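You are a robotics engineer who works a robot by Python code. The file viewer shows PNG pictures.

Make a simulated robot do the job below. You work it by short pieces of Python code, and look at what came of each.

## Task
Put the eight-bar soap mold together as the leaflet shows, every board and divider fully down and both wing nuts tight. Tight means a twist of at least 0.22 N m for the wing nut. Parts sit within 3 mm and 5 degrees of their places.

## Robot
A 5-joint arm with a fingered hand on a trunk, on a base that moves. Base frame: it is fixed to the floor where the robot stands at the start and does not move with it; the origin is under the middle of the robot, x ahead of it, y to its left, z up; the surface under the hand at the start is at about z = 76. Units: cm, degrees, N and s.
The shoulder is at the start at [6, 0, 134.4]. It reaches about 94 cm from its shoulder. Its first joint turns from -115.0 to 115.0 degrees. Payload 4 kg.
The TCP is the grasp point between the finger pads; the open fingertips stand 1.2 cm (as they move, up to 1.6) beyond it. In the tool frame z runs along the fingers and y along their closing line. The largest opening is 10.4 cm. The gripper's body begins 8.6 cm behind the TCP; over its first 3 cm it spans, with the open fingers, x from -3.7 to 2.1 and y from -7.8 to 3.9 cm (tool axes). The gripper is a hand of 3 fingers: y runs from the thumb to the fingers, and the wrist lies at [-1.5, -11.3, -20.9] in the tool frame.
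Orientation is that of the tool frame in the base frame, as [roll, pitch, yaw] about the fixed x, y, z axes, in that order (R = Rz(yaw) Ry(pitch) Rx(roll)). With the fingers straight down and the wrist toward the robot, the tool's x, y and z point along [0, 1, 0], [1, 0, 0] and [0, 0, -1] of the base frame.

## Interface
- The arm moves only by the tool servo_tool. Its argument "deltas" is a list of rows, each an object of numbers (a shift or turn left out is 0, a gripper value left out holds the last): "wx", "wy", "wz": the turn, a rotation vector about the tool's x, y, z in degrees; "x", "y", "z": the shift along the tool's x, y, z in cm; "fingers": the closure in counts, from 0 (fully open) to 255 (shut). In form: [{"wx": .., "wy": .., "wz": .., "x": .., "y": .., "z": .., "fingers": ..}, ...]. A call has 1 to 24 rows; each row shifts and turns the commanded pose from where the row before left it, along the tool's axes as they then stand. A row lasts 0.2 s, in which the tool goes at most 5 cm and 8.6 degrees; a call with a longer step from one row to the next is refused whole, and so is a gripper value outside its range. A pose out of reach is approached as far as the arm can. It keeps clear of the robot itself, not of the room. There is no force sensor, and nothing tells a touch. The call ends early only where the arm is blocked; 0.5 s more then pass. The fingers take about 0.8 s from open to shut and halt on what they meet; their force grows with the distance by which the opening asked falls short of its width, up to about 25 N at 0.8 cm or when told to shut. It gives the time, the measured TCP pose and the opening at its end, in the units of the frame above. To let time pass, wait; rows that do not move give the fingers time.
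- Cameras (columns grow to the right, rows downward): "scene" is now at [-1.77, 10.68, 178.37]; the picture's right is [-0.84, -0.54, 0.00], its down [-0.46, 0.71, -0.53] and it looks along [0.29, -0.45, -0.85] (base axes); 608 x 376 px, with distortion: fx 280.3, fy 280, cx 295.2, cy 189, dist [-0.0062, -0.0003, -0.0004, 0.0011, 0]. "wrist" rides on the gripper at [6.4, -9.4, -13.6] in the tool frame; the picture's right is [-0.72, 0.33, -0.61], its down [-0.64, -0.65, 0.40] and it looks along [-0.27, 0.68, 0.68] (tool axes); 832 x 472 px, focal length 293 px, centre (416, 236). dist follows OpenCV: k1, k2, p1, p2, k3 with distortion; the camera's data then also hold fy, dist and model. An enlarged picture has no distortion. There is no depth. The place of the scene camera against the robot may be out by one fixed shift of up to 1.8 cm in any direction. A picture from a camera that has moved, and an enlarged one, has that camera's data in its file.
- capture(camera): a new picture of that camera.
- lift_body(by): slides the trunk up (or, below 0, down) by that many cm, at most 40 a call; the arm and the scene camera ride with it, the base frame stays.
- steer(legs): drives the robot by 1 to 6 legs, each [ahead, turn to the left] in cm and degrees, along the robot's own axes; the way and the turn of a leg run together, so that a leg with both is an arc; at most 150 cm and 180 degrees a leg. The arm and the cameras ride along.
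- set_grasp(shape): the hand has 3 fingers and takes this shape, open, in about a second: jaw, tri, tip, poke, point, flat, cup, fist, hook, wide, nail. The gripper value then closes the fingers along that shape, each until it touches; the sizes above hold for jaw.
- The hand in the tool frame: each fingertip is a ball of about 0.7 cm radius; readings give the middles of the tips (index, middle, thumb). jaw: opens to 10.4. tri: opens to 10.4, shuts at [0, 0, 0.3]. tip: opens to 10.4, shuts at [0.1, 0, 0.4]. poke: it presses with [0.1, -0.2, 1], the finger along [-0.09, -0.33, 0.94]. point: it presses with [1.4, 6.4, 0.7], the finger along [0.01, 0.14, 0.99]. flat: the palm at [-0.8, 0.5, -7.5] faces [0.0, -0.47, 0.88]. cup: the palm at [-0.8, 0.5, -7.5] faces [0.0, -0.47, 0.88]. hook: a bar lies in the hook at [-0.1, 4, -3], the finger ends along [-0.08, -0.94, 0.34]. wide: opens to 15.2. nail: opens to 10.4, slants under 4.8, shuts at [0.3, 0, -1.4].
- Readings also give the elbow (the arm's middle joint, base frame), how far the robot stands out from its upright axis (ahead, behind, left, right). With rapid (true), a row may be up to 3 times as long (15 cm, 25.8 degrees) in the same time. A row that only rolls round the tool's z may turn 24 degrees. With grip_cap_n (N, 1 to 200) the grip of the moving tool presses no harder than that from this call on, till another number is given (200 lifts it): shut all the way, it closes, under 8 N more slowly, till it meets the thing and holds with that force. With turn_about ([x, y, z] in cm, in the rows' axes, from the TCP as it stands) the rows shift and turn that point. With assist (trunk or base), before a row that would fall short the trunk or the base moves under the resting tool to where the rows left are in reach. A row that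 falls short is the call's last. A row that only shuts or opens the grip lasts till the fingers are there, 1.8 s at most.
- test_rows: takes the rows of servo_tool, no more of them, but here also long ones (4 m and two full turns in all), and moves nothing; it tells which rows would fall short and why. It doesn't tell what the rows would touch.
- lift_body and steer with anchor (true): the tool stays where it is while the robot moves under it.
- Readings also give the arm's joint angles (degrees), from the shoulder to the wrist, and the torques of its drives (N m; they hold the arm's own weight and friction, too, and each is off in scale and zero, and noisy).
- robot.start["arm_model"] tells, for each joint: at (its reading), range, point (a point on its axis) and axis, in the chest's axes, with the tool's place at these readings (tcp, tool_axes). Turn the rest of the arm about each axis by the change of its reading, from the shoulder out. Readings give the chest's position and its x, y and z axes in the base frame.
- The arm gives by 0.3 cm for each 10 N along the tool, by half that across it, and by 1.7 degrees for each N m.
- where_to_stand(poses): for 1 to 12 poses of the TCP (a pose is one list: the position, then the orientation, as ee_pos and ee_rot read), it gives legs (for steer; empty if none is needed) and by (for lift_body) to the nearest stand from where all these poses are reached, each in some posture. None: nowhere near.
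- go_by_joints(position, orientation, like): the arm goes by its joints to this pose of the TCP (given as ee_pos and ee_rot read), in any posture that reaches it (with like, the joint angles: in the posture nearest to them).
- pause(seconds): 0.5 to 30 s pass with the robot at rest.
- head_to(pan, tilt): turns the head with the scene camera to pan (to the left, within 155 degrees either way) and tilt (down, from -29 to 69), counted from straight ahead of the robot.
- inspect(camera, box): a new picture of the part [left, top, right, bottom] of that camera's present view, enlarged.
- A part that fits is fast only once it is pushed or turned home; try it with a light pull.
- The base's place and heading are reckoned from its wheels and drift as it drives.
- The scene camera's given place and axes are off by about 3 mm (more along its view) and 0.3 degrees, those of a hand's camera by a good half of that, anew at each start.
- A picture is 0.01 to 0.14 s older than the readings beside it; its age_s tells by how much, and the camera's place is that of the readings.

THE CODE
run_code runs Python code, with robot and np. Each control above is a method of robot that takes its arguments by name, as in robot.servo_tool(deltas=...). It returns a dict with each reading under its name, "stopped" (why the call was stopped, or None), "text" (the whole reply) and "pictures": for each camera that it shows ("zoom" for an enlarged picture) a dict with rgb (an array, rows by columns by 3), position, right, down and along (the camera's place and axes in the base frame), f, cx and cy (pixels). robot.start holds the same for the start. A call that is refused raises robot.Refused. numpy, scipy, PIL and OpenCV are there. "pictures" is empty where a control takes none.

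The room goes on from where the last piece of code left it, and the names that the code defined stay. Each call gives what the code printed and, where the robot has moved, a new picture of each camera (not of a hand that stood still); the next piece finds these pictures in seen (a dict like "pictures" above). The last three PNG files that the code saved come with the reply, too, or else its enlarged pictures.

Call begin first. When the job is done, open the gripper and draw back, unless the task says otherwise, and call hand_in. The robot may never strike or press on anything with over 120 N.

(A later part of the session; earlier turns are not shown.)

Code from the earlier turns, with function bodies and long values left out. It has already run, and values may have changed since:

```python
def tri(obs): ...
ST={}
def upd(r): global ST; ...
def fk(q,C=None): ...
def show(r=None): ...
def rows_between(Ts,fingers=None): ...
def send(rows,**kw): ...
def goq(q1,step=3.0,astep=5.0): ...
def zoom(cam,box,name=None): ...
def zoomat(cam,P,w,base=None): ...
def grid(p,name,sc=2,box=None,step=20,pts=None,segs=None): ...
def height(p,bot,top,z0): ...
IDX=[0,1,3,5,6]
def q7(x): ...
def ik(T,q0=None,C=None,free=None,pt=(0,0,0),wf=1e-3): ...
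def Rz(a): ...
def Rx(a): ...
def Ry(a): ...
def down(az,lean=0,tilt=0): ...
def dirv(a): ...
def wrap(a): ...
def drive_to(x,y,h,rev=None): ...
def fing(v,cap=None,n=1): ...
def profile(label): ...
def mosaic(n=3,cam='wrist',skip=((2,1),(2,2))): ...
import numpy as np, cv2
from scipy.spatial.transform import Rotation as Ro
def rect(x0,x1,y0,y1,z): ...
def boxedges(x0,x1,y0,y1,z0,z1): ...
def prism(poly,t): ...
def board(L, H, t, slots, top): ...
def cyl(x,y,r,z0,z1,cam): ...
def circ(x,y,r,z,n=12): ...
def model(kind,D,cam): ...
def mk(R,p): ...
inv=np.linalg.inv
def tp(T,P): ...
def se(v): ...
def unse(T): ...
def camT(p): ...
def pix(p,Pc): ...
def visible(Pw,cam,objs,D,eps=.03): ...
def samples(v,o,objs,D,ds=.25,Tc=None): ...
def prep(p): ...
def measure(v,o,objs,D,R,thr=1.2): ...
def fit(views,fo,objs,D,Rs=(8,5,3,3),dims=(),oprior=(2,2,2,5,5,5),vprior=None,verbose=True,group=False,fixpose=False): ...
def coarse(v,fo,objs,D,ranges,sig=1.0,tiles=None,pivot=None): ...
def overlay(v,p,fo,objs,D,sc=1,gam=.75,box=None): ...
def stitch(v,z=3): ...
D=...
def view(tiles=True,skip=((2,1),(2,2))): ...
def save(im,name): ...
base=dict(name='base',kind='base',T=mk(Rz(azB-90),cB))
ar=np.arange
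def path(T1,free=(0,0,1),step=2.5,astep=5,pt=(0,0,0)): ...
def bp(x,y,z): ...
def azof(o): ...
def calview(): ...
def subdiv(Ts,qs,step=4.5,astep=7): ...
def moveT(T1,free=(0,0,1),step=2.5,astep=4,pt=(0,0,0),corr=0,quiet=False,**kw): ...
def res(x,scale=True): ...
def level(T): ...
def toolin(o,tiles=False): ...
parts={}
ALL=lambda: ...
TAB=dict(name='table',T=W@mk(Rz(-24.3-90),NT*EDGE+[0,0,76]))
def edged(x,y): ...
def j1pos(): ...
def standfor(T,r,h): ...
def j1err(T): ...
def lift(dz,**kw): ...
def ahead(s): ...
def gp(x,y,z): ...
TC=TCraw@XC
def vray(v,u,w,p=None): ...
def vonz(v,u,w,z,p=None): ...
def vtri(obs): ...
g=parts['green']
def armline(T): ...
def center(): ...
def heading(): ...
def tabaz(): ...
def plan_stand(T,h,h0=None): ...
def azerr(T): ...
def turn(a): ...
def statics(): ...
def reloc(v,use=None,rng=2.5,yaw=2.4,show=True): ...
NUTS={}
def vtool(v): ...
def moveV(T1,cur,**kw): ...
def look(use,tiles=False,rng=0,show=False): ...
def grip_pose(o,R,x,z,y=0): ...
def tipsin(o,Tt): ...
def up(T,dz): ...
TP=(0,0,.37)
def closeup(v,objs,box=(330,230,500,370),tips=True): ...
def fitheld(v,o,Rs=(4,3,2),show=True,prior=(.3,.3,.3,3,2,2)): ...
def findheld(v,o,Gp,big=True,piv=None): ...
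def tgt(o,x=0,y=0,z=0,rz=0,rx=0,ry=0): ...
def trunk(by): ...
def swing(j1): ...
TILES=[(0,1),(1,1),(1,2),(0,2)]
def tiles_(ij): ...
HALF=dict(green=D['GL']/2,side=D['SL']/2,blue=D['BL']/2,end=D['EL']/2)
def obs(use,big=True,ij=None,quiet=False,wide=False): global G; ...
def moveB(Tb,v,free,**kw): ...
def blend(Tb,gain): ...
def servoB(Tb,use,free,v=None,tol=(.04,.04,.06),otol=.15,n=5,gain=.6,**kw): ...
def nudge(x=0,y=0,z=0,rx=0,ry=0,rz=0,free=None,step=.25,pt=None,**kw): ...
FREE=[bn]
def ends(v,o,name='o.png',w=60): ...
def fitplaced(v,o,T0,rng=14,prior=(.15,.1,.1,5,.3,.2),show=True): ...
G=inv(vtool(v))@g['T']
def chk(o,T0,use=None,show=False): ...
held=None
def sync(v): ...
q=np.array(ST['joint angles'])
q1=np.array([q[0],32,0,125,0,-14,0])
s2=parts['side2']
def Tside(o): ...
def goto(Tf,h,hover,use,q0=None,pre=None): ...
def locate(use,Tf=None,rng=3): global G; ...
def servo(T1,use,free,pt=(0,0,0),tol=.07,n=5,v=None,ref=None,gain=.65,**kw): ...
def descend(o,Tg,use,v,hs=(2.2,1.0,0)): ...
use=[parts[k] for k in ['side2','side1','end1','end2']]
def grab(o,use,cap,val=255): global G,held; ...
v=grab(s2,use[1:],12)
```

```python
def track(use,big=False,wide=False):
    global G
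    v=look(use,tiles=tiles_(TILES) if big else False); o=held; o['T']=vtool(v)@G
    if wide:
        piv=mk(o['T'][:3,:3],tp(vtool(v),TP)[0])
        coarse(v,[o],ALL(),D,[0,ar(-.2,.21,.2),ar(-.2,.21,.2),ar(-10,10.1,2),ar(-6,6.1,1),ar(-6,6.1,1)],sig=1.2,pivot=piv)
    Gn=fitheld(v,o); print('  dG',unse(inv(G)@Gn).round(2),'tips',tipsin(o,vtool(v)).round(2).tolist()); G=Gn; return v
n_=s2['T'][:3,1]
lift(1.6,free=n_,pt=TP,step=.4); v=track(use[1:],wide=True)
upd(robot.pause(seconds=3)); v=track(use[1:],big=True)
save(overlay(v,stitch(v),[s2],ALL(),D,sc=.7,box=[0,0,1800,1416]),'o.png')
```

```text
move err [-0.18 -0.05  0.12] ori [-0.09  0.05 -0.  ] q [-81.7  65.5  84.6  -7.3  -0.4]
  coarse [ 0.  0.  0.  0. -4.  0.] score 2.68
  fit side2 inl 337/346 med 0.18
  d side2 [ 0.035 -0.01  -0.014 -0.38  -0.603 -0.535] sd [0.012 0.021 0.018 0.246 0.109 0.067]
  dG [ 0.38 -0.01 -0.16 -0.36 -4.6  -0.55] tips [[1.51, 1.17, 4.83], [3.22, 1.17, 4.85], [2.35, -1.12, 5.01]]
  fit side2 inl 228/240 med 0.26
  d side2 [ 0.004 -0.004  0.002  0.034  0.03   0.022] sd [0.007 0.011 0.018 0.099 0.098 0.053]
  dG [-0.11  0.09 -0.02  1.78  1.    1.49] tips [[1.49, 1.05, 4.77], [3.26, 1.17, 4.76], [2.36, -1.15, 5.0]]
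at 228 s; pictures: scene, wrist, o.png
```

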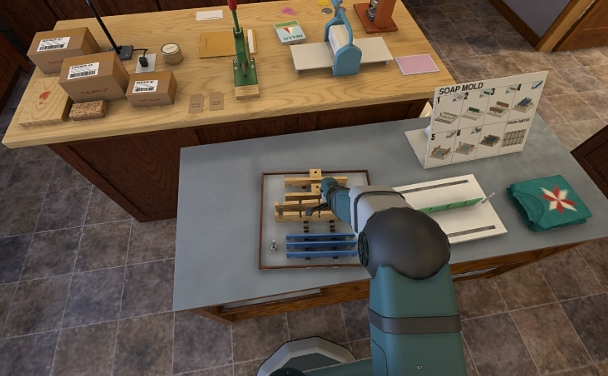

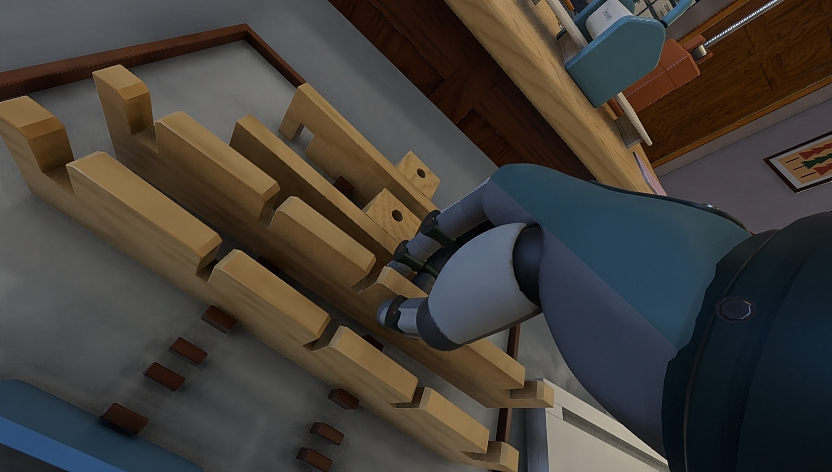

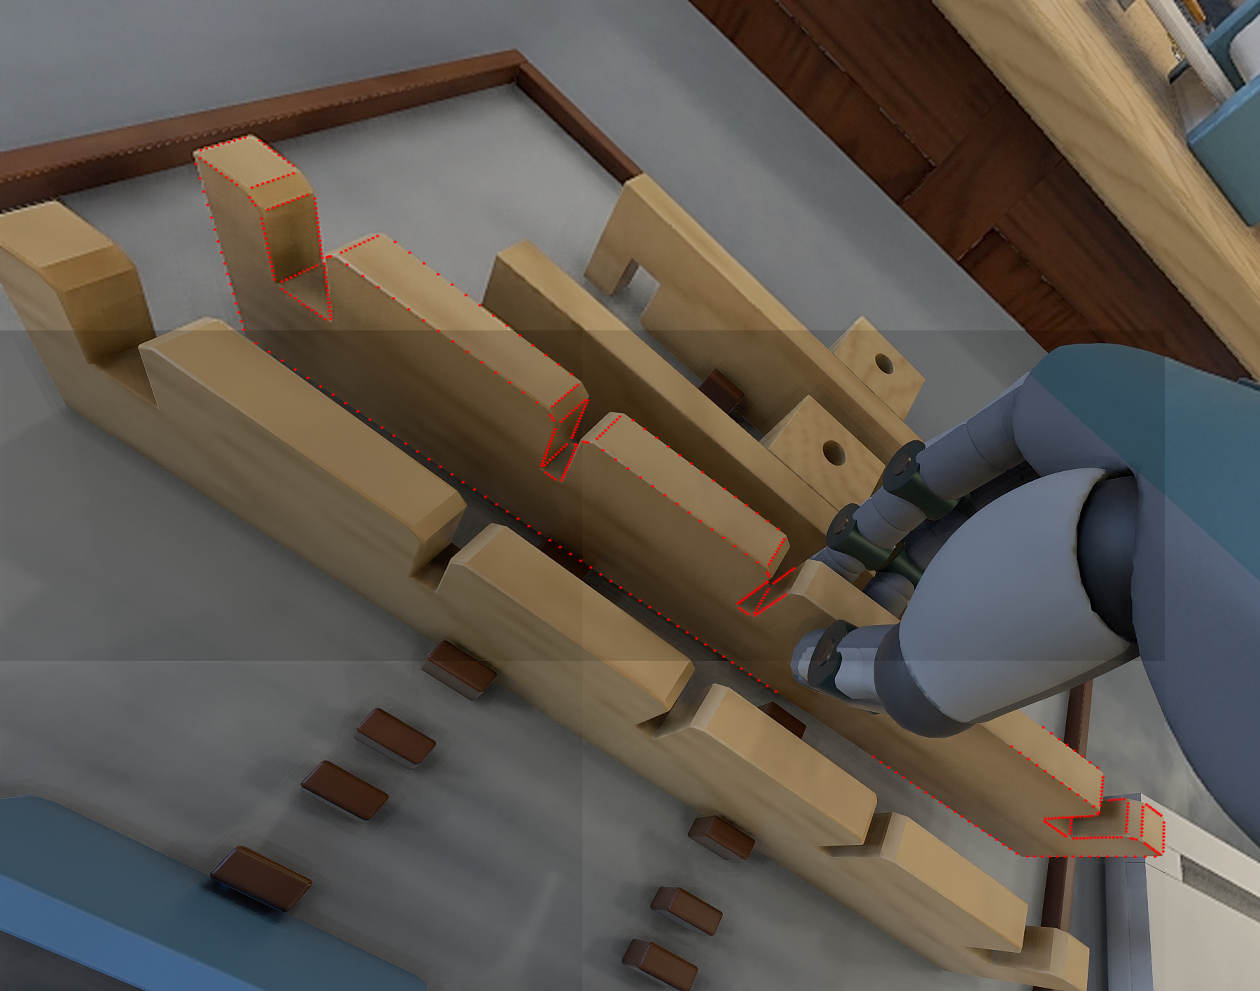

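```python
for i in range(4):
    upd(robot.pause(seconds=1)); v=look(use[1:]); s2['T']=vtool(v)@G; Gn=fitheld(v,s2,show=False); print(unse(inv(G)@Gn).round(2),ST['fingertips'],ST['grip_width']); G=Gn
print(tp(s2['T'],[[-14.8,0,0],[14.8,0,0]])[:,2]-parts['side1']['T'][2,3])
```

```text
[-0.01  0.01  0.    0.02 -0.   -0.01] [[0.88, 0.89, 0.49], [-0.89, 1.02, 0.39], [0.0, -1.31, 0.28]] 0.55
[ 0.04 -0.1   0.04 -1.3  -0.16 -0.97] [[0.79, 0.87, 0.47], [-0.89, 0.89, 0.36], [0.0, -1.31, 0.28]] 0.73
[ 0.   -0.    0.   -0.02  0.   -0.  ] [[0.79, 0.87, 0.47], [-0.89, 0.89, 0.36], [0.0, -1.31, 0.28]] 0.73
[-0.01 -0.11  0.08 -0.45 -0.11  0.52] [[0.93, 0.92, 0.4], [-0.93, 1.0, 0.49], [-0.14, -1.28, 0.33]] 0.77
[0.569 2.613]
at 232 s; pictures: scene, wrist
```

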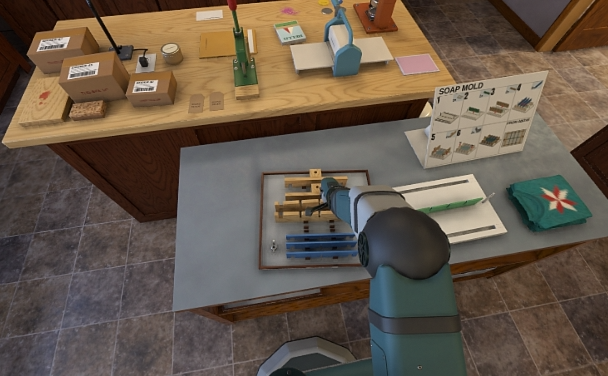

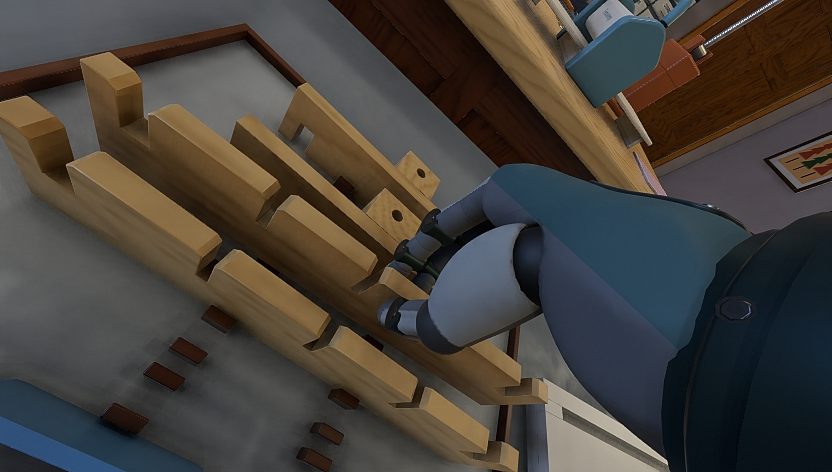

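```python
def watch(use,n=6,dt=1):
    global G
    for i in range(n):
        upd(robot.pause(seconds=dt)); v=look(use); held['T']=vtool(v)@G; Gn=fitheld(v,held,Rs=(6,4,3,2),show=False); print(unse(inv(G)@Gn).round(2),ST['fingertips'],ST['grip_width']); G=Gn
    return v
fing(255,cap=200); v=track(use[1:],wide=True); v=watch(use[1:],7)
print(tp(s2['T'],[[-14.8,0,0],[14.8,0,0]])[:,2]-parts['side1']['T'][2,3])
```

```text
coarse [ 0.   0.2 -0.2 -2.   2.   3. ] score 2.58
  fit side2 inl 314/331 med 0.19
  d side2 [ 0.004  0.034  0.123  1.833  0.049 -0.35 ] sd [0.011 0.024 0.018 0.286 0.107 0.068]
  dG [-0.14 -0.05  0.02 -0.17  2.09  2.62] tips [[1.43, 1.01, 4.83], [3.3, 0.99, 4.66], [2.37, -1.02, 4.95]]
[-0.   -0.03 -0.   -0.77  0.02 -0.02] [[0.88, 0.93, 0.37], [-0.97, 1.12, 0.42], [-0.05, -1.11, 0.17]] 0.59
[-0.05 -0.02 -0.01  0.15  0.05  0.6 ] [[0.94, 0.81, 0.38], [-0.65, 0.87, 0.39], [-0.01, -1.22, 0.22]] 0.45
[-0.06 -0.05 -0.01  0.09  0.03  0.91] [[0.94, 0.81, 0.38], [-0.65, 0.87, 0.39], [-0.01, -1.22, 0.22]] 0.46
[-0.01  0.03 -0.    0.17  0.01 -0.41] [[0.94, 0.81, 0.38], [-0.65, 0.87, 0.39], [-0.01, -1.22, 0.22]] 0.43
[-0.    0.   -0.   -0.01  0.01 -0.  ] [[0.94, 0.81, 0.38], [-0.65, 0.87, 0.39], [-0.01, -1.22, 0.22]] 0.43
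[-0.01 -0.07  0.05 -0.1  -0.78 -0.68] [[0.83, 0.88, 0.43], [-0.96, 0.87, 0.34], [-0.01, -1.22, 0.22]] 0.55
[-0.04 -0.04  0.07 -0.92  0.44  0.31] [[0.96, 0.74, 0.42], [-0.96, 0.87, 0.34], [-0.01, -1.22, 0.22]] 0.54
[1.209 2.252]
at 240 s; pictures: scene, wrist
```

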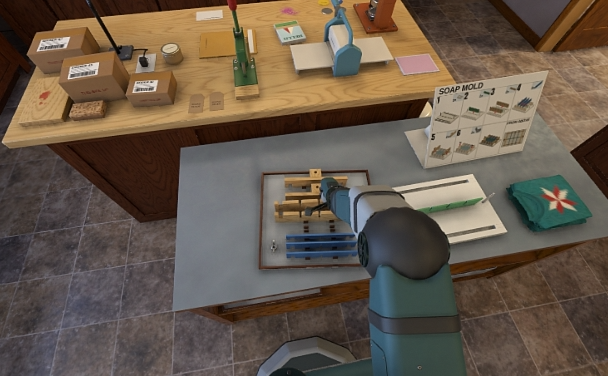

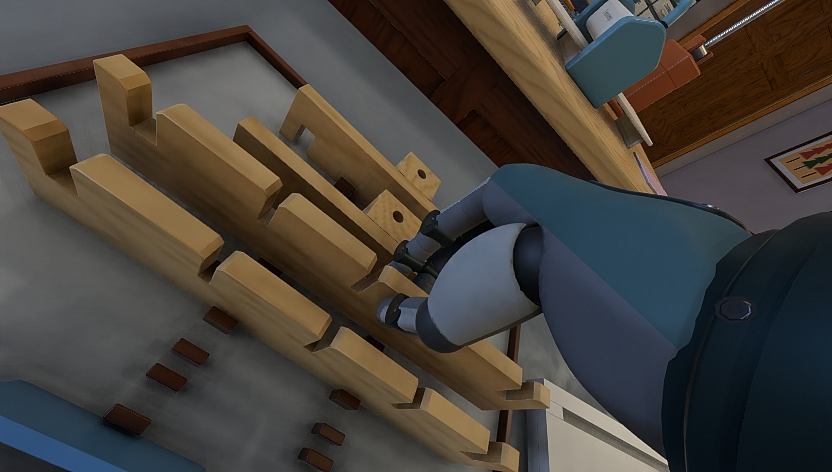

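```python
lift(12,free=n_,pt=TP,step=1.2); v=track(use[1:],wide=True); print(unse(inv(level(s2['T']))@s2['T']), s2['T'][2,3]-base['T'][2,3])
Tp_=lambda:tgt(s2,y=9.2,z=0,rx=0)@inv(G)
print(np.degrees(np.arctan2(*armline(Tp_())[1][1::-1]))-tabaz(), plan_stand(Tp_(),heading()), heading()-tabaz())
```

```text
move err [ 0.13 -0.02 -0.01] ori [0. 0. 0.] q [-81.8  49.5  91.7   1.5  -0.4]
  coarse [ 0.  0.  0.  2. -2. -2.] score 2.73
  fit side2 inl 330/342 med 0.21
  d side2 [ 0.034 -0.045 -0.061 -0.559  0.846  0.566] sd [0.011 0.021 0.018 0.255 0.108 0.065]
  dG [ 0.2   0.21 -0.15  1.45 -1.15 -1.43] tips [[1.36, 0.98, 4.8], [3.42, 1.01, 4.79], [2.4, -1.05, 4.96]]
[-0.     0.     0.     0.24  -3.277  0.007] 11.739047093665107
3.11622908942649 (np.float64(54.840104636785156), np.float64(54.22848578304684), np.float64(41.593309135029536)) -89.89816157077982
at 242 s; pictures: scene, wrist
```

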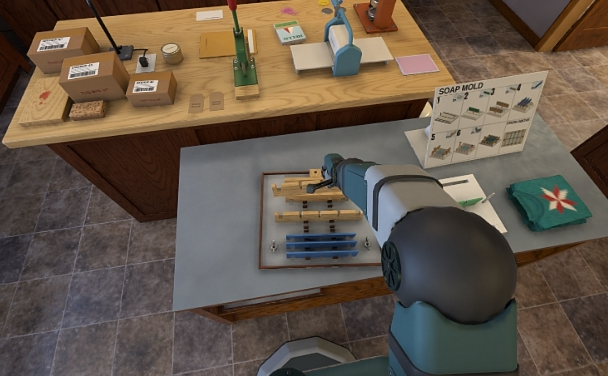

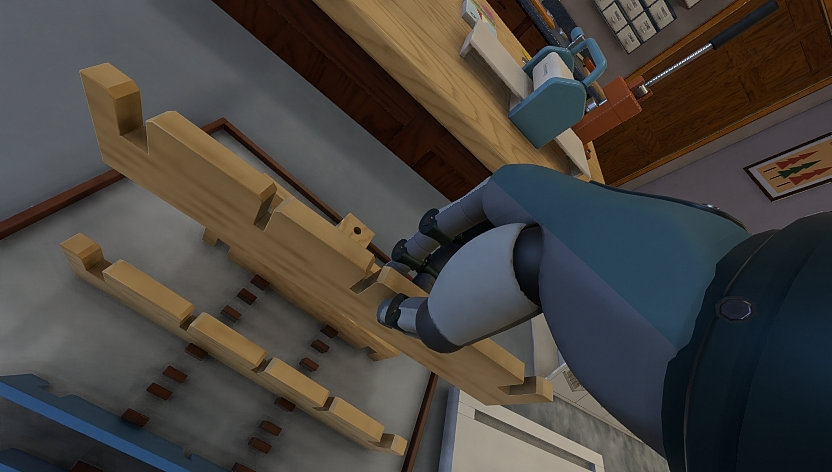

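```python
def locate(use,Tf=None,rng=3):
    global G
    v=view(skip=((2,1),(2,2),(2,0)))
    if held is not None:
        held['T']=vtool(v)@G; piv=mk(held['T'][:3,:3],tp(vtool(v),TP)[0])
        coarse(v,[held],[held],D,[0,ar(-.2,.21,.2),ar(-.2,.21,.2),ar(-6,6.1,2),ar(-4,4.1,1),ar(-4,4.1,1)],sig=1.2,pivot=piv)
        Gn=fitheld(v,held); print('  dG',unse(inv(G)@Gn).round(2)); G=Gn
    reloc(v,use,rng=rng,yaw=3 if rng>1 else 1.2)
    if held is not None: held['T']=vtool(v)@G
    if Tf: print('  azerr',np.round(azerr(Tf()),2),'edge',round(edged(*center()[:2]),1))
    return v
v=goto(Tp_,None,10,[base,g]); bn=base['T'][:3,1]; FREE[0]=bn
print(unse(inv(base['T'])@s2['T']))
save(overlay(v,stitch(v),ALL(),ALL(),D,sc=.7,box=[0,0,1800,1416]),'o.png')
```

```text
plan 54.8 54.2 41.6
  drove 54.84 [-30.56, -60.29, -113.1] None
  q [-91.6  53.1  88.2   1.6   5.1] 0.0 [-0.   0.  -1.2]
  coarse [ 0.  -0.2  0.2 -2.  -4.  -4. ] score 1.55
  fit side2 inl 97/309 med 1.39
  d side2 [-0.003 -0.061  0.031 -0.462  0.111  0.1  ] sd [0.01  0.018 0.018 0.201 0.093 0.055]
  dG [ 0.42 -0.4   0.32 -2.64 -4.54 -3.88]
  coarse [-1.25  0.    0.    0.    0.    0.6 ] score 2.46
  coarse [-0.1 -0.1  0.   0.   0.  -0.6] score 4.03
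  fit base inl 158/173 med 0.09
  fit green inl 111/136 med 0.56
  d base [-0.029  0.005 -0.048 -0.006 -0.042  0.078] sd [0.006 0.006 0.025 0.081 0.049 0.027]
  reloc shift [-1.38 -0.1  -0.05  0.   -0.    0.08]
  azerr [-11.81 -11.06  52.9 ] edge 41.8
[ 1.829  9.024 10.678 -2.34  -4.502 -5.279]
at 249 s; pictures: scene, wrist, o.png
```

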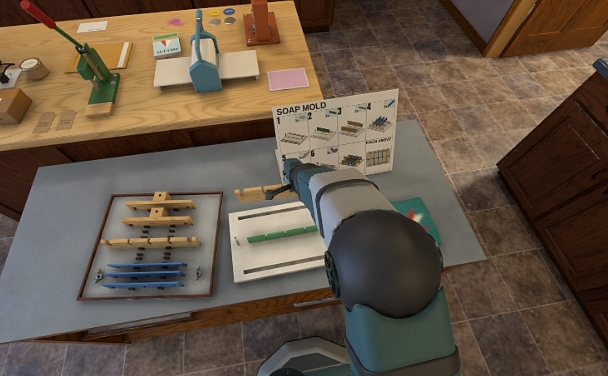

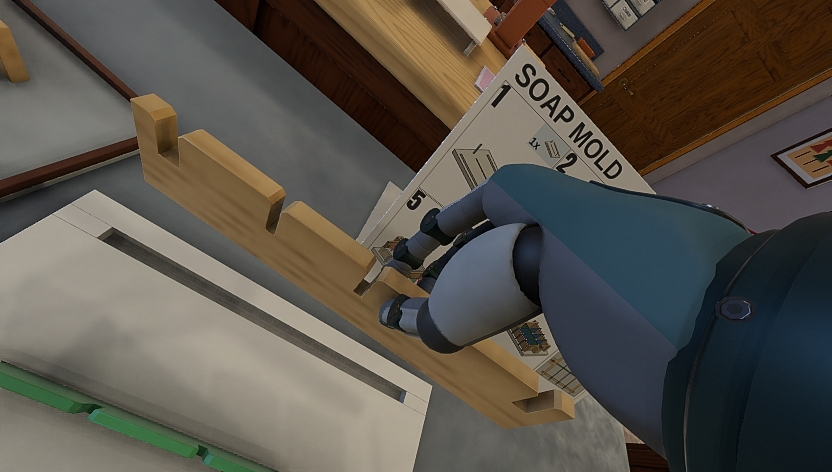

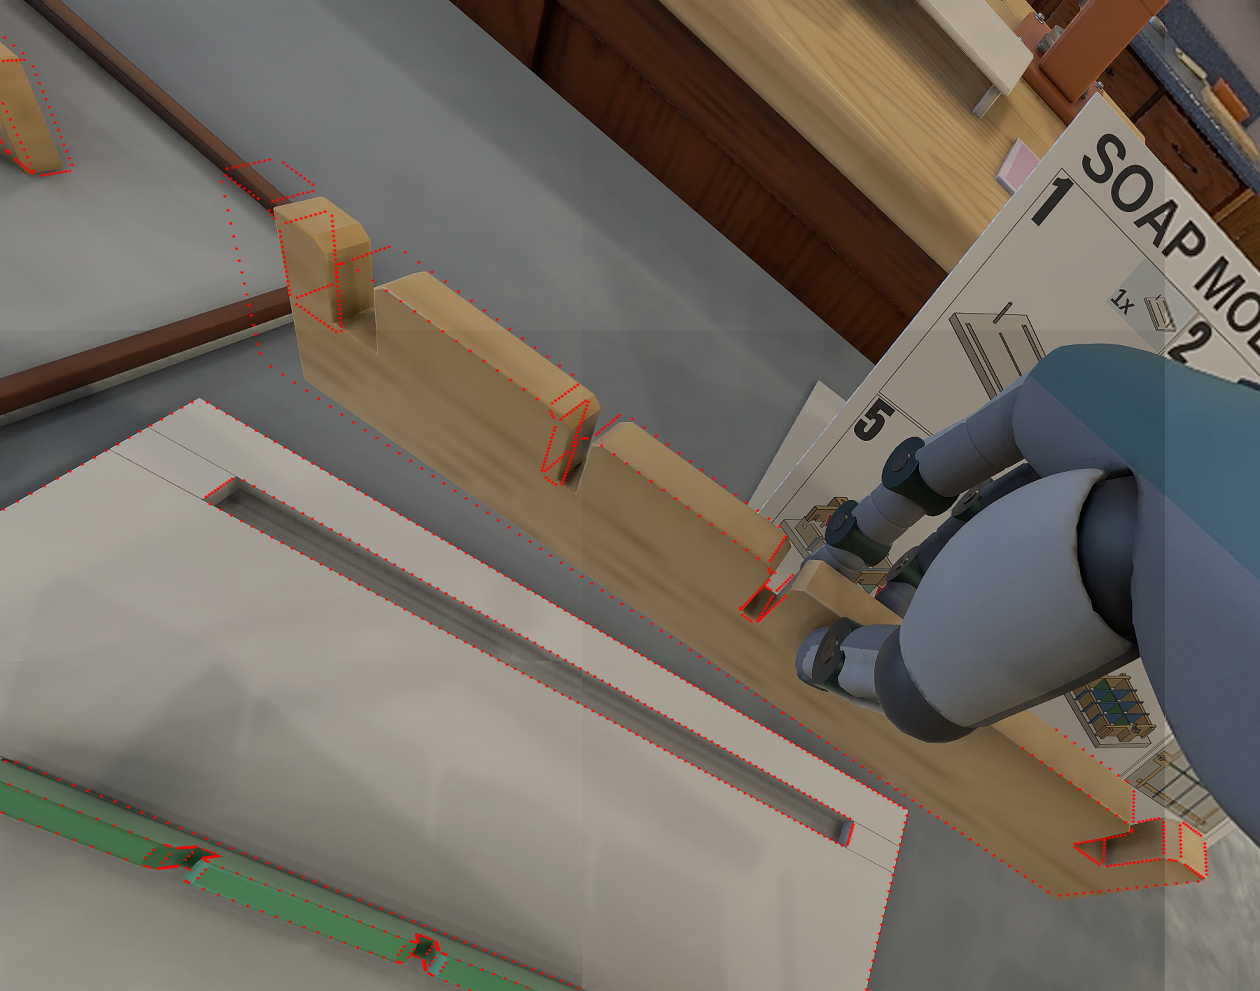

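```python
def widefit(v,o,rx=9,ry=10,rz=10):
    global G
    o['T']=vtool(v)@G; piv=mk(o['T'][:3,:3],tp(vtool(v),TP)[0])
    coarse(v,[o],[o],D,[ar(-.2,.21,.2),ar(-.2,.21,.2),ar(-.2,.21,.2),ar(-rx,rx+.1,3),ar(-ry,ry+.1,1),ar(-rz,rz+.1,1)],sig=1.3,pivot=piv)
    piv=mk(o['T'][:3,:3],piv[:3,3])
    coarse(v,[o],[o],D,[ar(-.1,.11,.1),ar(-.2,.21,.1),ar(-.2,.21,.1),ar(-3,3.1,1.5),ar(-1,1.1,.5),ar(-1,1.1,.5)],sig=.8,pivot=piv)
    Gn=fitheld(v,o); print('  dG',unse(inv(G)@Gn).round(2),'tips',tipsin(o,vtool(v)).round(2).tolist()); G=Gn
widefit(v,s2); print(unse(inv(base['T'])@s2['T']), azerr(Tp_()),ST['fingertips'])
save(overlay(v,stitch(v),[s2],ALL(),D,sc=.7,box=[0,0,1800,1416]),'o.png')
```

```text
coarse [ 0.2  0.2 -0.2  0.  -3.  -2. ] score 2.70
  coarse [-0.1  0.1 -0.2  0.   0.5  0. ] score 3.65
  fit side2 inl 284/314 med 0.27
  d side2 [ 0.006 -0.004 -0.001  0.048  0.005  0.006] sd [0.005 0.007 0.008 0.09  0.044 0.027]
  dG [ 0.29  0.38 -0.6  -0.52 -2.25 -1.67] tips [[1.11, 1.11, 5.08], [3.14, 1.1, 4.73], [2.29, -1.07, 4.98]]
[ 2.203  9.347 10.09  -2.897 -6.76  -6.928] (np.float64(-17.013793550429508), np.float64(-15.707202815323534), np.float64(51.33174367634389)) [[1.05, 1.02, 0.38], [-1.0, 0.87, 0.38], [0.02, -1.23, 0.18]]
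at 249 s; pictures: o.png
```

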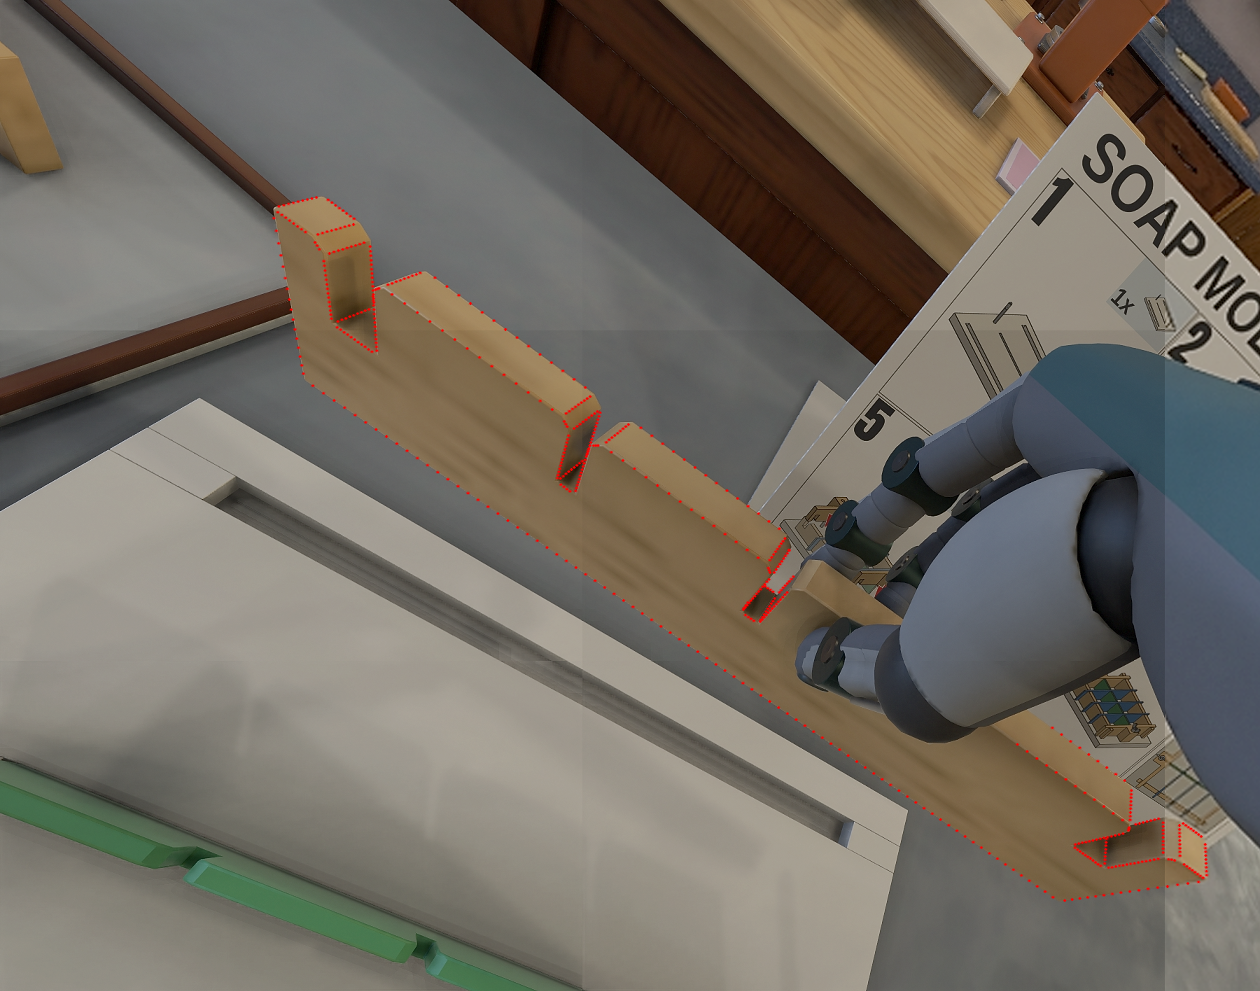

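```python
def movePt(pto,pw,rx,v,free=None,rz=0,ry=None,gain=1,**kw):
    """bring point pto of the held part to pw (base frame), with heading rz and roll rx; its in-plane tilt falls as the arm allows"""
    M=inv(base['T'])@held['T']; e=Ro.from_matrix(M[:3,:3]).as_euler('xyz',degrees=True)
    R=Ro.from_euler('xyz',[rx,e[1] if ry is None else ry,rz],degrees=True).as_matrix()
    now=tp(M,pto)[0]; err=now-np.array(pw,float); pw=np.array(pw,float)+(1-gain)*np.clip(err,-.25,.25)
    Tb=base['T']@mk(R,pw-R@np.array(pto,float))
    return moveV(Tb@inv(G),vtool(v),free=FREE[0] if free is None else free,pt=tuple(tp(G,pto)[0]),quiet=True,**kw)
def obs(use,big=True,ij=None,quiet=False,wide=True):
    global G
    v=look(use,tiles=tiles_(ij or TILES) if big else False)
    o=held; o['T']=vtool(v)@G; T0=o['T'].copy()
    def qual():
        Ms=measure(v,o,ALL(),D,3); e=np.concatenate([np.abs(((pix(m['p'],tp(inv(v['Tc'])@o['T'],(lambda S:S[m['I'],0]+(S[m['I'],1]-S[m['I'],0])*m['t'][:,None])(model(o['kind'],D,tp(inv(o['T']),v['Tc'][:3,3])[0])[0])))-m['uv'])*m['n']).sum(1)) for m in Ms])
        return int((e<1.2).sum()),sum(m['ntot'] for m in Ms)
    Gn=fitheld(v,o,show=False); n,nt=qual()
    if n<.8*nt and wide:
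        o['T']=T0.copy(); piv=mk(o['T'][:3,:3],tp(vtool(v),TP)[0])
        coarse(v,[o],ALL(),D,[ar(-.2,.21,.2),ar(-.2,.21,.2),ar(-.2,.21,.2),ar(-6,6.1,3),ar(-6,6.1,1),ar(-6,6.1,1)],sig=1.2,pivot=piv)
        coarse(v,[o],ALL(),D,[ar(-.1,.11,.1),ar(-.2,.21,.1),ar(-.2,.21,.1),ar(-3,3.1,1.5),ar(-1,1.1,.5),ar(-1,1.1,.5)],sig=.8,pivot=mk(o['T'][:3,:3],piv[:3,3]))
        Gn=fitheld(v,o,show=False); n,nt=qual()
    dG=unse(inv(G)@Gn); G=Gn
    M=inv(base['T'])@o['T']; L=HALF[o['kind']]; E=tp(M,[[-L,0,0],[0,0,0],[L,0,0]])
    if not quiet: print('  obs c',E[1].round(2),'ends',E[0].round(2),E[2].round(2),'rot',Ro.from_matrix(M[:3,:3]).as_euler('xyz',degrees=True).round(1),'dG',dG.round(1),'%d/%d'%(n,nt))
    return v
TILES=[(0,0),(0,1),(1,1),(1,2),(2,2)]
LE=(-HALF['side'],0,0)
movePt(LE,[-14.2,9.2,3],-8,v,step=1.5); v=obs([base])
movePt(LE,[-14.2,9.25,1],-8,v,step=1); v=obs([base]); show()
save(overlay(v,stitch(v),[s2,base],ALL(),D,sc=.7,box=[0,0,1900,1416]),'o.png')
```

```text
coarse [-0.2  0.   0.   0.   1.   2. ] score 3.43
  coarse [0. 0. 0. 0. 0. 0.] score 3.81
  obs c [0.14 9.02 5.52] ends [-14.45   8.55   3.3 ] [14.74  9.48  7.74] rot [-9.1 -8.6  1.8] dG [-0.3 -0.1  0.  -0.8  1.1  2.3] 307/339
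  obs c [0.39 9.16 3.01] ends [-14.23   9.08   0.94] [15.02  9.23  5.08] rot [-8.2 -8.1  0.3] dG [ 0.   0.  -0.  -0.  -0.1 -0.1] 309/341
t 251.2 pos [30.24, -86.79, 86.81] rot [-175.7, -0.8, 68.8] w 0.47 q [-93.2, 63.5, 0.0, 78.7, 0.0, 5.2, 1.7] tq [-0.56, -21.45, -0.06, -4.81, -0.03, -0.73, 0.1] base [-30.55, -60.28, -113.1] chest [-30.61, -60.34, 122.38] stopped None
at 251 s; pictures: scene, wrist, o.png
```

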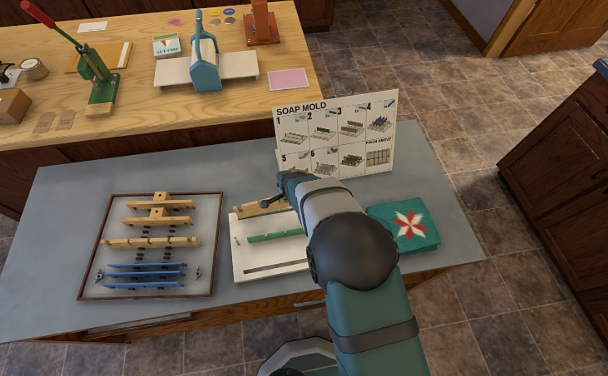

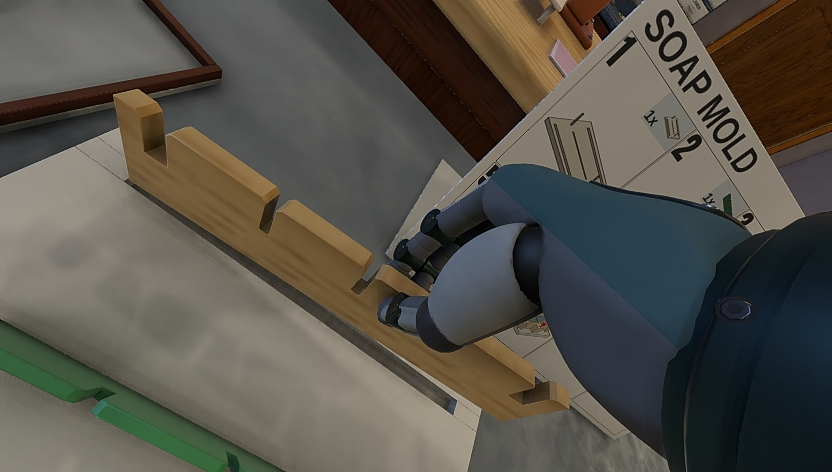

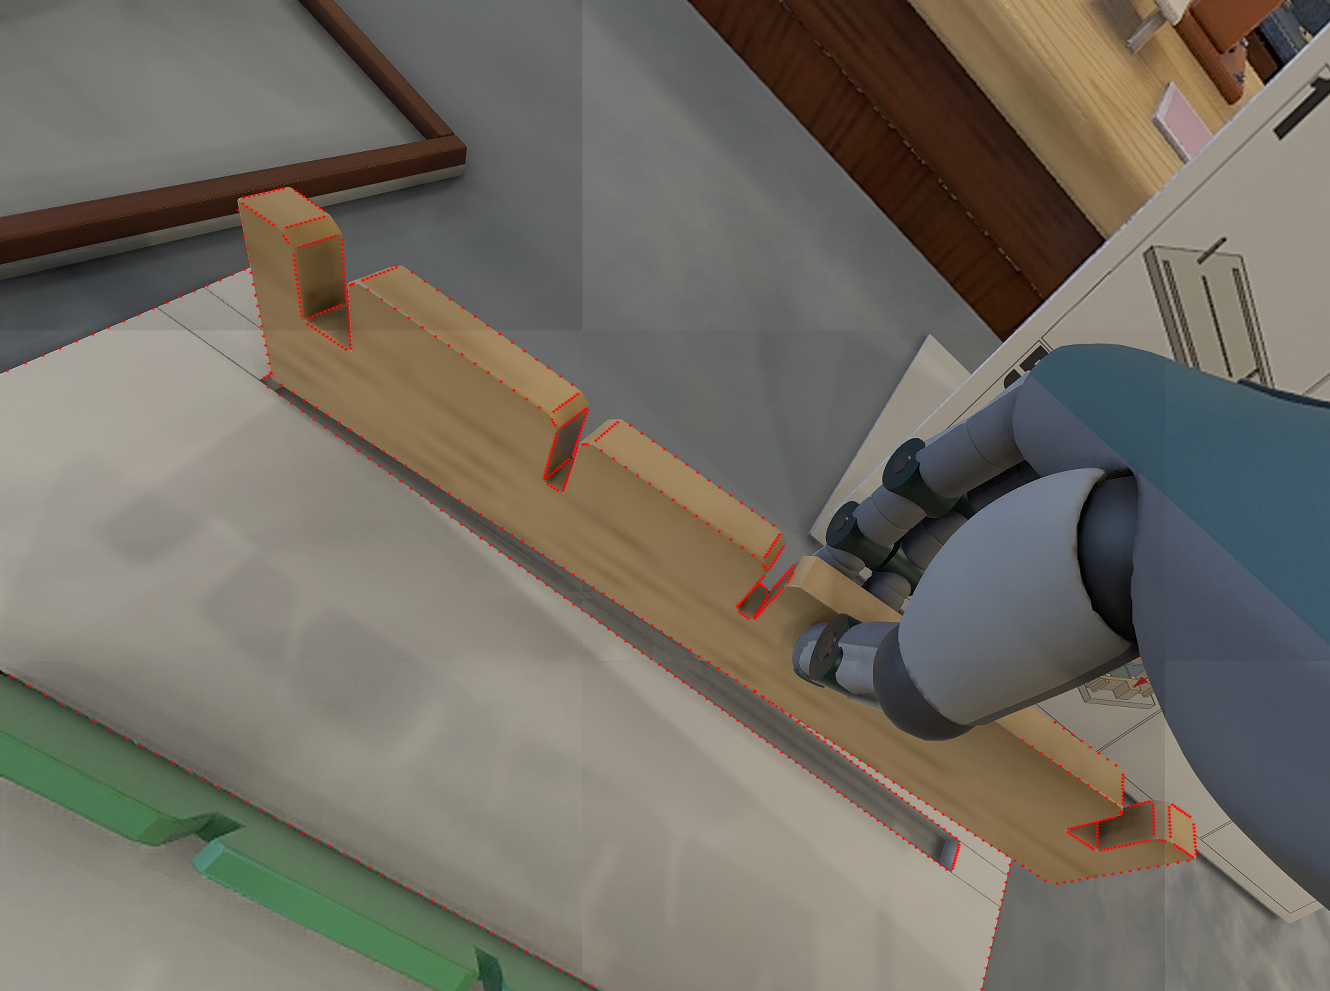

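```python
movePt(LE,[-14.3,9.0,.1],-8,v,step=.4); v=obs([base])
movePt(LE,[-14.3,9.27,-.05],-8,v,step=.15); v=obs([base])
```

```text
obs c [0.28 8.99 2.09] ends [-14.35   9.32   0.08] [14.91  8.67  4.09] rot [-7.6 -7.8 -1.3] dG [ 0.   0.  -0.   0.4  0.  -1. ] 309/339
  coarse [0. 0. 0. 0. 1. 3.] score 3.10
  coarse [ 0.   0.1  0.   0.  -0.5  0. ] score 4.06
  obs c [0.38 9.21 2.16] ends [-14.23   8.4    0.13] [14.99 10.03  4.19] rot [-8.4 -7.9  3.2] dG [-0.  -0.1  0.  -0.3  0.4  3. ] 308/339
at 253 s; pictures: scene, wrist, 609_zoom.png, 610_zoom.png, 611_zoom.png
```

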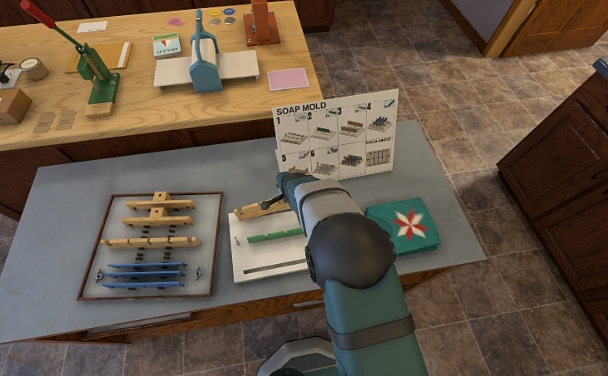

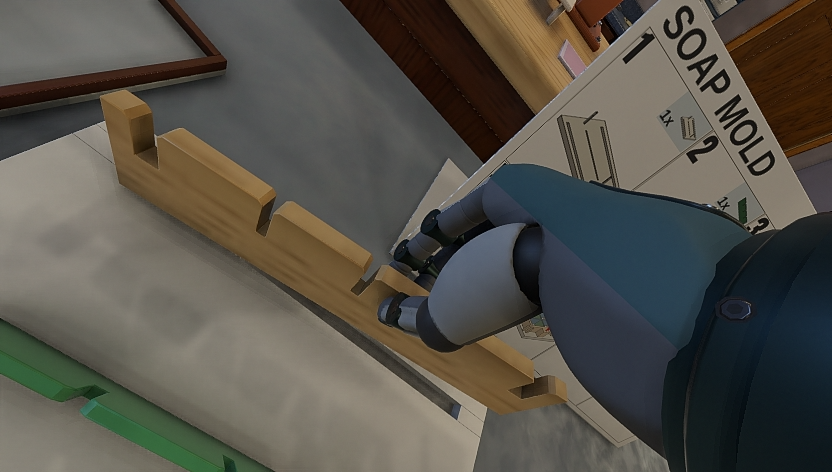

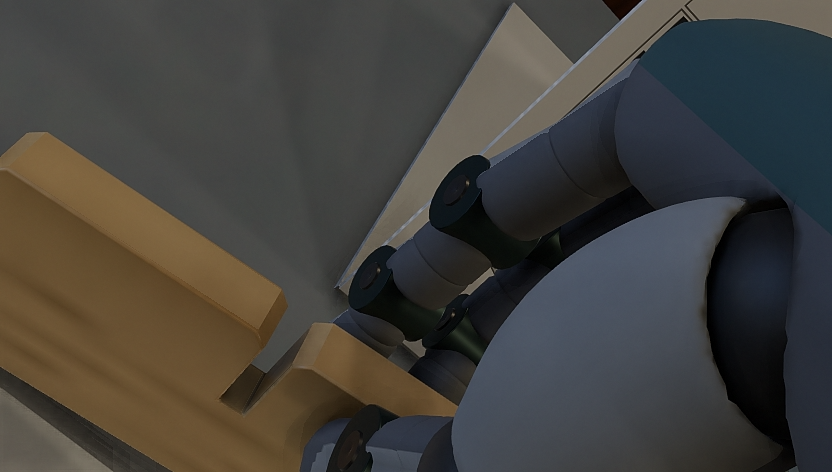

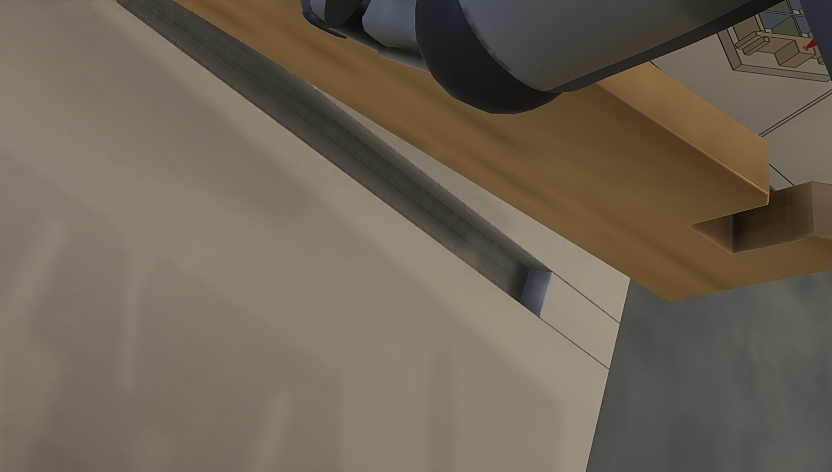

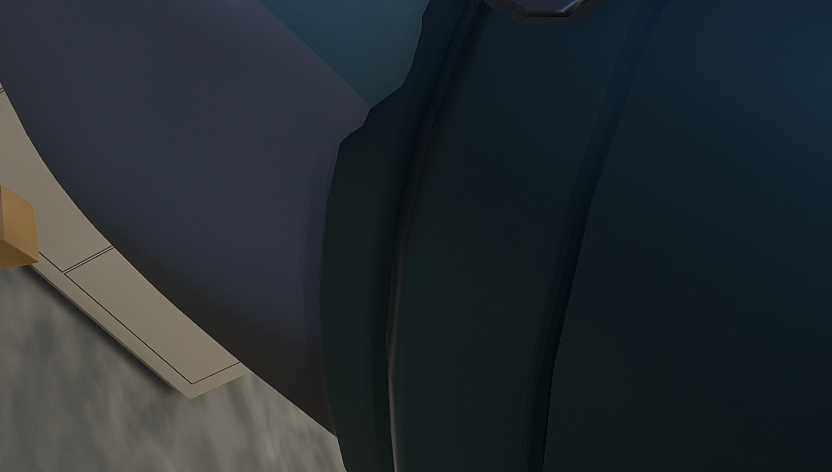

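```python
TILES=[(0,0),(0,1),(1,1),(1,2)]
movePt(LE,[-14.3,9.45,-.2],-8,v,rz=-.7,step=.25); v=obs([base])
ends(v,s2,w=110)
```

```text
obs c [0.41 9.28 1.37] ends [-14.29   9.23  -0.01] [15.12  9.33  2.76] rot [-7.  -5.4  0.2] dG [ 0.  -0.   0.   1.2  0.3  0.8] 288/325
at 254 s; pictures: scene, wrist, o.png
```

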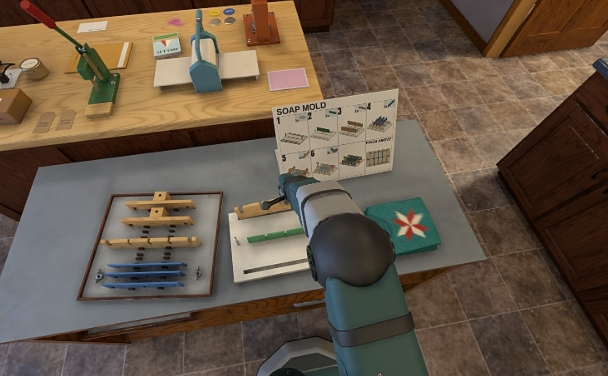

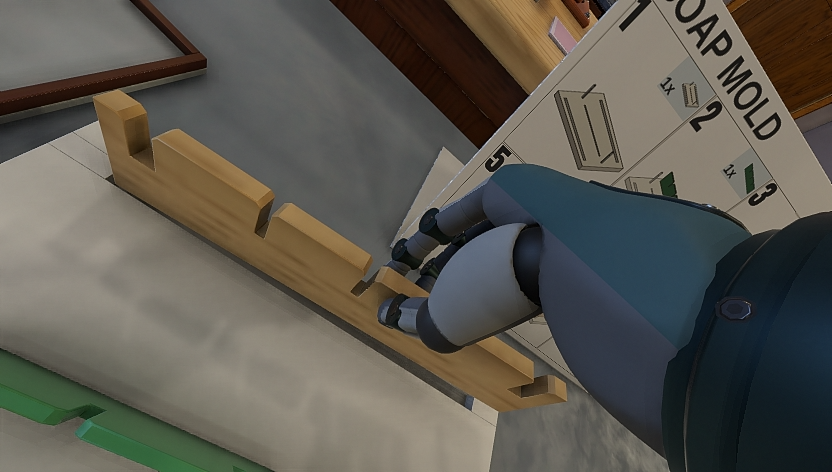

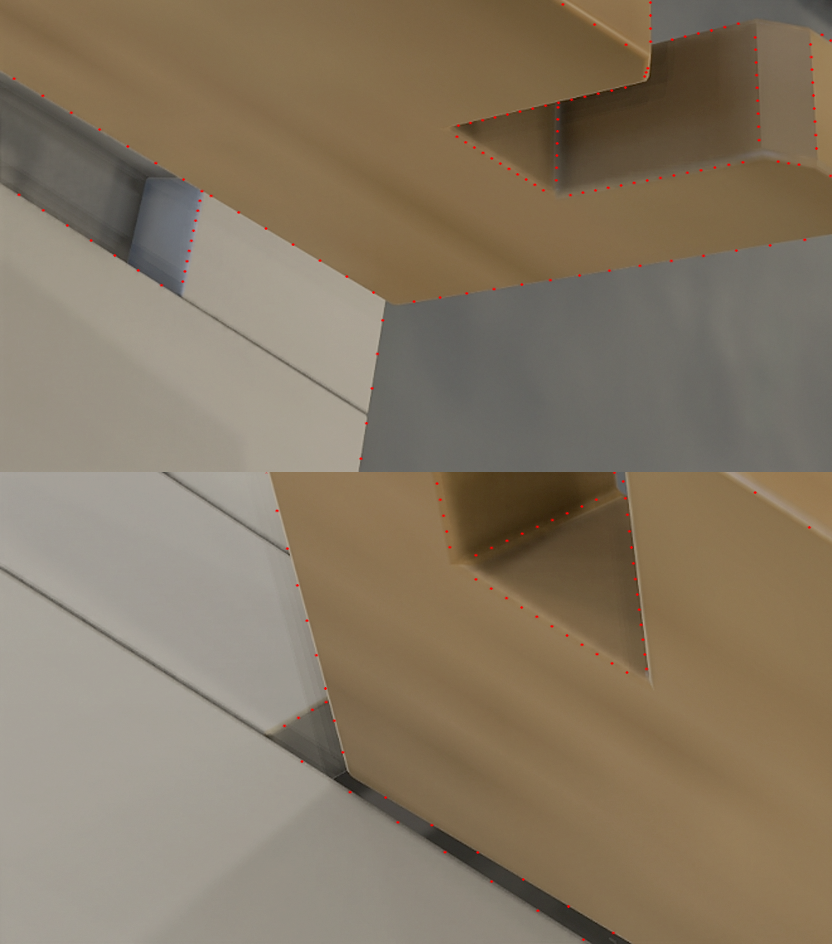

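```python
nudge(z=-.35,pt=tp(G,LE)[0],step=.15); v=obs([base])
nudge(z=-.2,rx=3,pt=tp(G,LE)[0],step=.15); v=obs([base])
ends(v,s2,w=110)
```

```text
obs c [0.49 9.27 0.94] ends [-14.21   9.12  -0.54] [15.18  9.42  2.42] rot [-7.3 -5.8  0.6] dG [ 0.1  0.  -0.  -0.1 -0.4  0.3] 273/313
  obs c [0.49 9.13 0.82] ends [-14.21   9.16  -0.66] [15.19  9.11  2.29] rot [-4.5 -5.7 -0.1] dG [ 0.1 -0.  -0.  -0.1 -0.3  0. ] 270/308
at 256 s; pictures: scene, wrist, o.png
```

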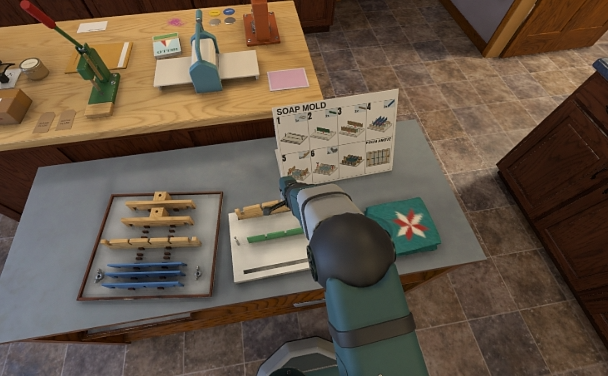

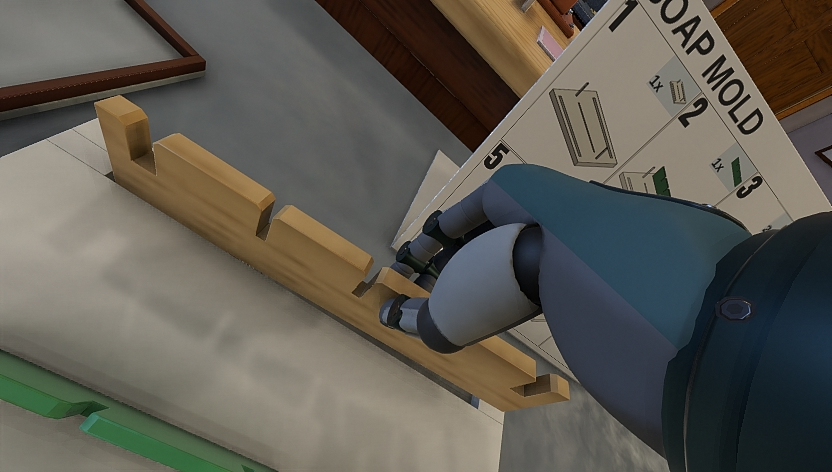

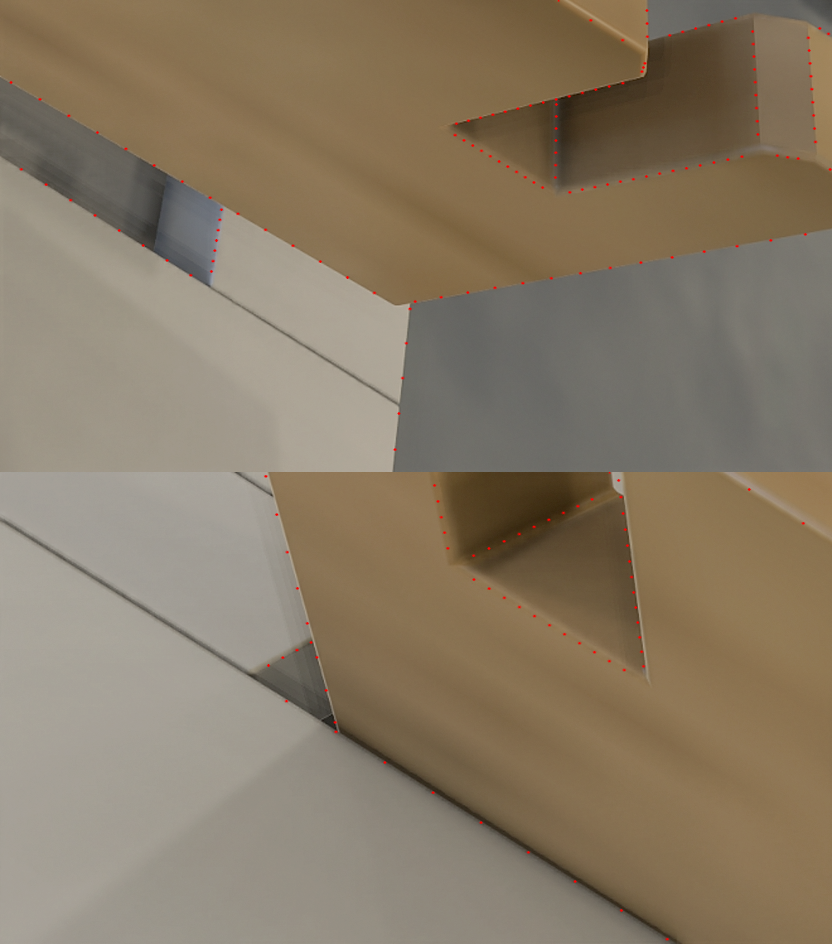

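```python
def gripto(Mb,v,drx=0,dx=0,dz=0,gain=.8,step=.2):
    """put the grip point where it would be with the part at Mb (base frame)"""
    pb=tp(inv(G),TP)[0]; want=tp(Mb,pb)[0]+[dx,0,dz]; now=tp(inv(base['T'])@vtool(v),TP)[0]; d=want-now
    d=d-(1-gain)*np.clip(d,-.2,.2)
    nudge(*d,rx=drx,pt=TP,step=step,free=FREE[0])
def rot_now(): return Ro.from_matrix((inv(base['T'])@held['T'])[:3,:3]).as_euler('xyz',degrees=True)
def pivoted(beta,y,end=-1,xe=14.8,ze=-.9):
    R=Ry(beta); return mk(R,np.array([end*(xe-.9*abs(np.sin(np.radians(beta)))),y,ze])-R@[end*HALF['side'],0,0])
gripto(pivoted(-5.5,9.2),v,drx=-rot_now()[0]); v=obs([base])
for b_ in (-4,-2.8):
    gripto(pivoted(b_,9.2),v,drx=-.5*rot_now()[0]); v=obs([base])
ends(v,s2,w=110)
```

```text
obs c [0.04 9.26 0.53] ends [-14.66   9.17  -0.93] [14.74  9.35  1.99] rot [-0.6 -5.7  0.4] dG [ 0.  -0.1 -0.  -0.7 -0.2  0.7] 267/305
  obs c [-0.02  9.2   0.07] ends [-14.75   9.2   -0.95] [14.72  9.2   1.09] rot [ 0.5 -4.   0. ] dG [-0.   0.   0.1  0.7  1.7 -0.2] 265/296
  obs c [ 0.05  9.22 -0.2 ] ends [-14.71   9.2   -0.93] [14.8   9.24  0.54] rot [ 0.2 -2.8  0.1] dG [-0.1 -0.   0.  -0.   1.1  0. ] 270/295
at 259 s; pictures: scene, wrist, o.png
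```

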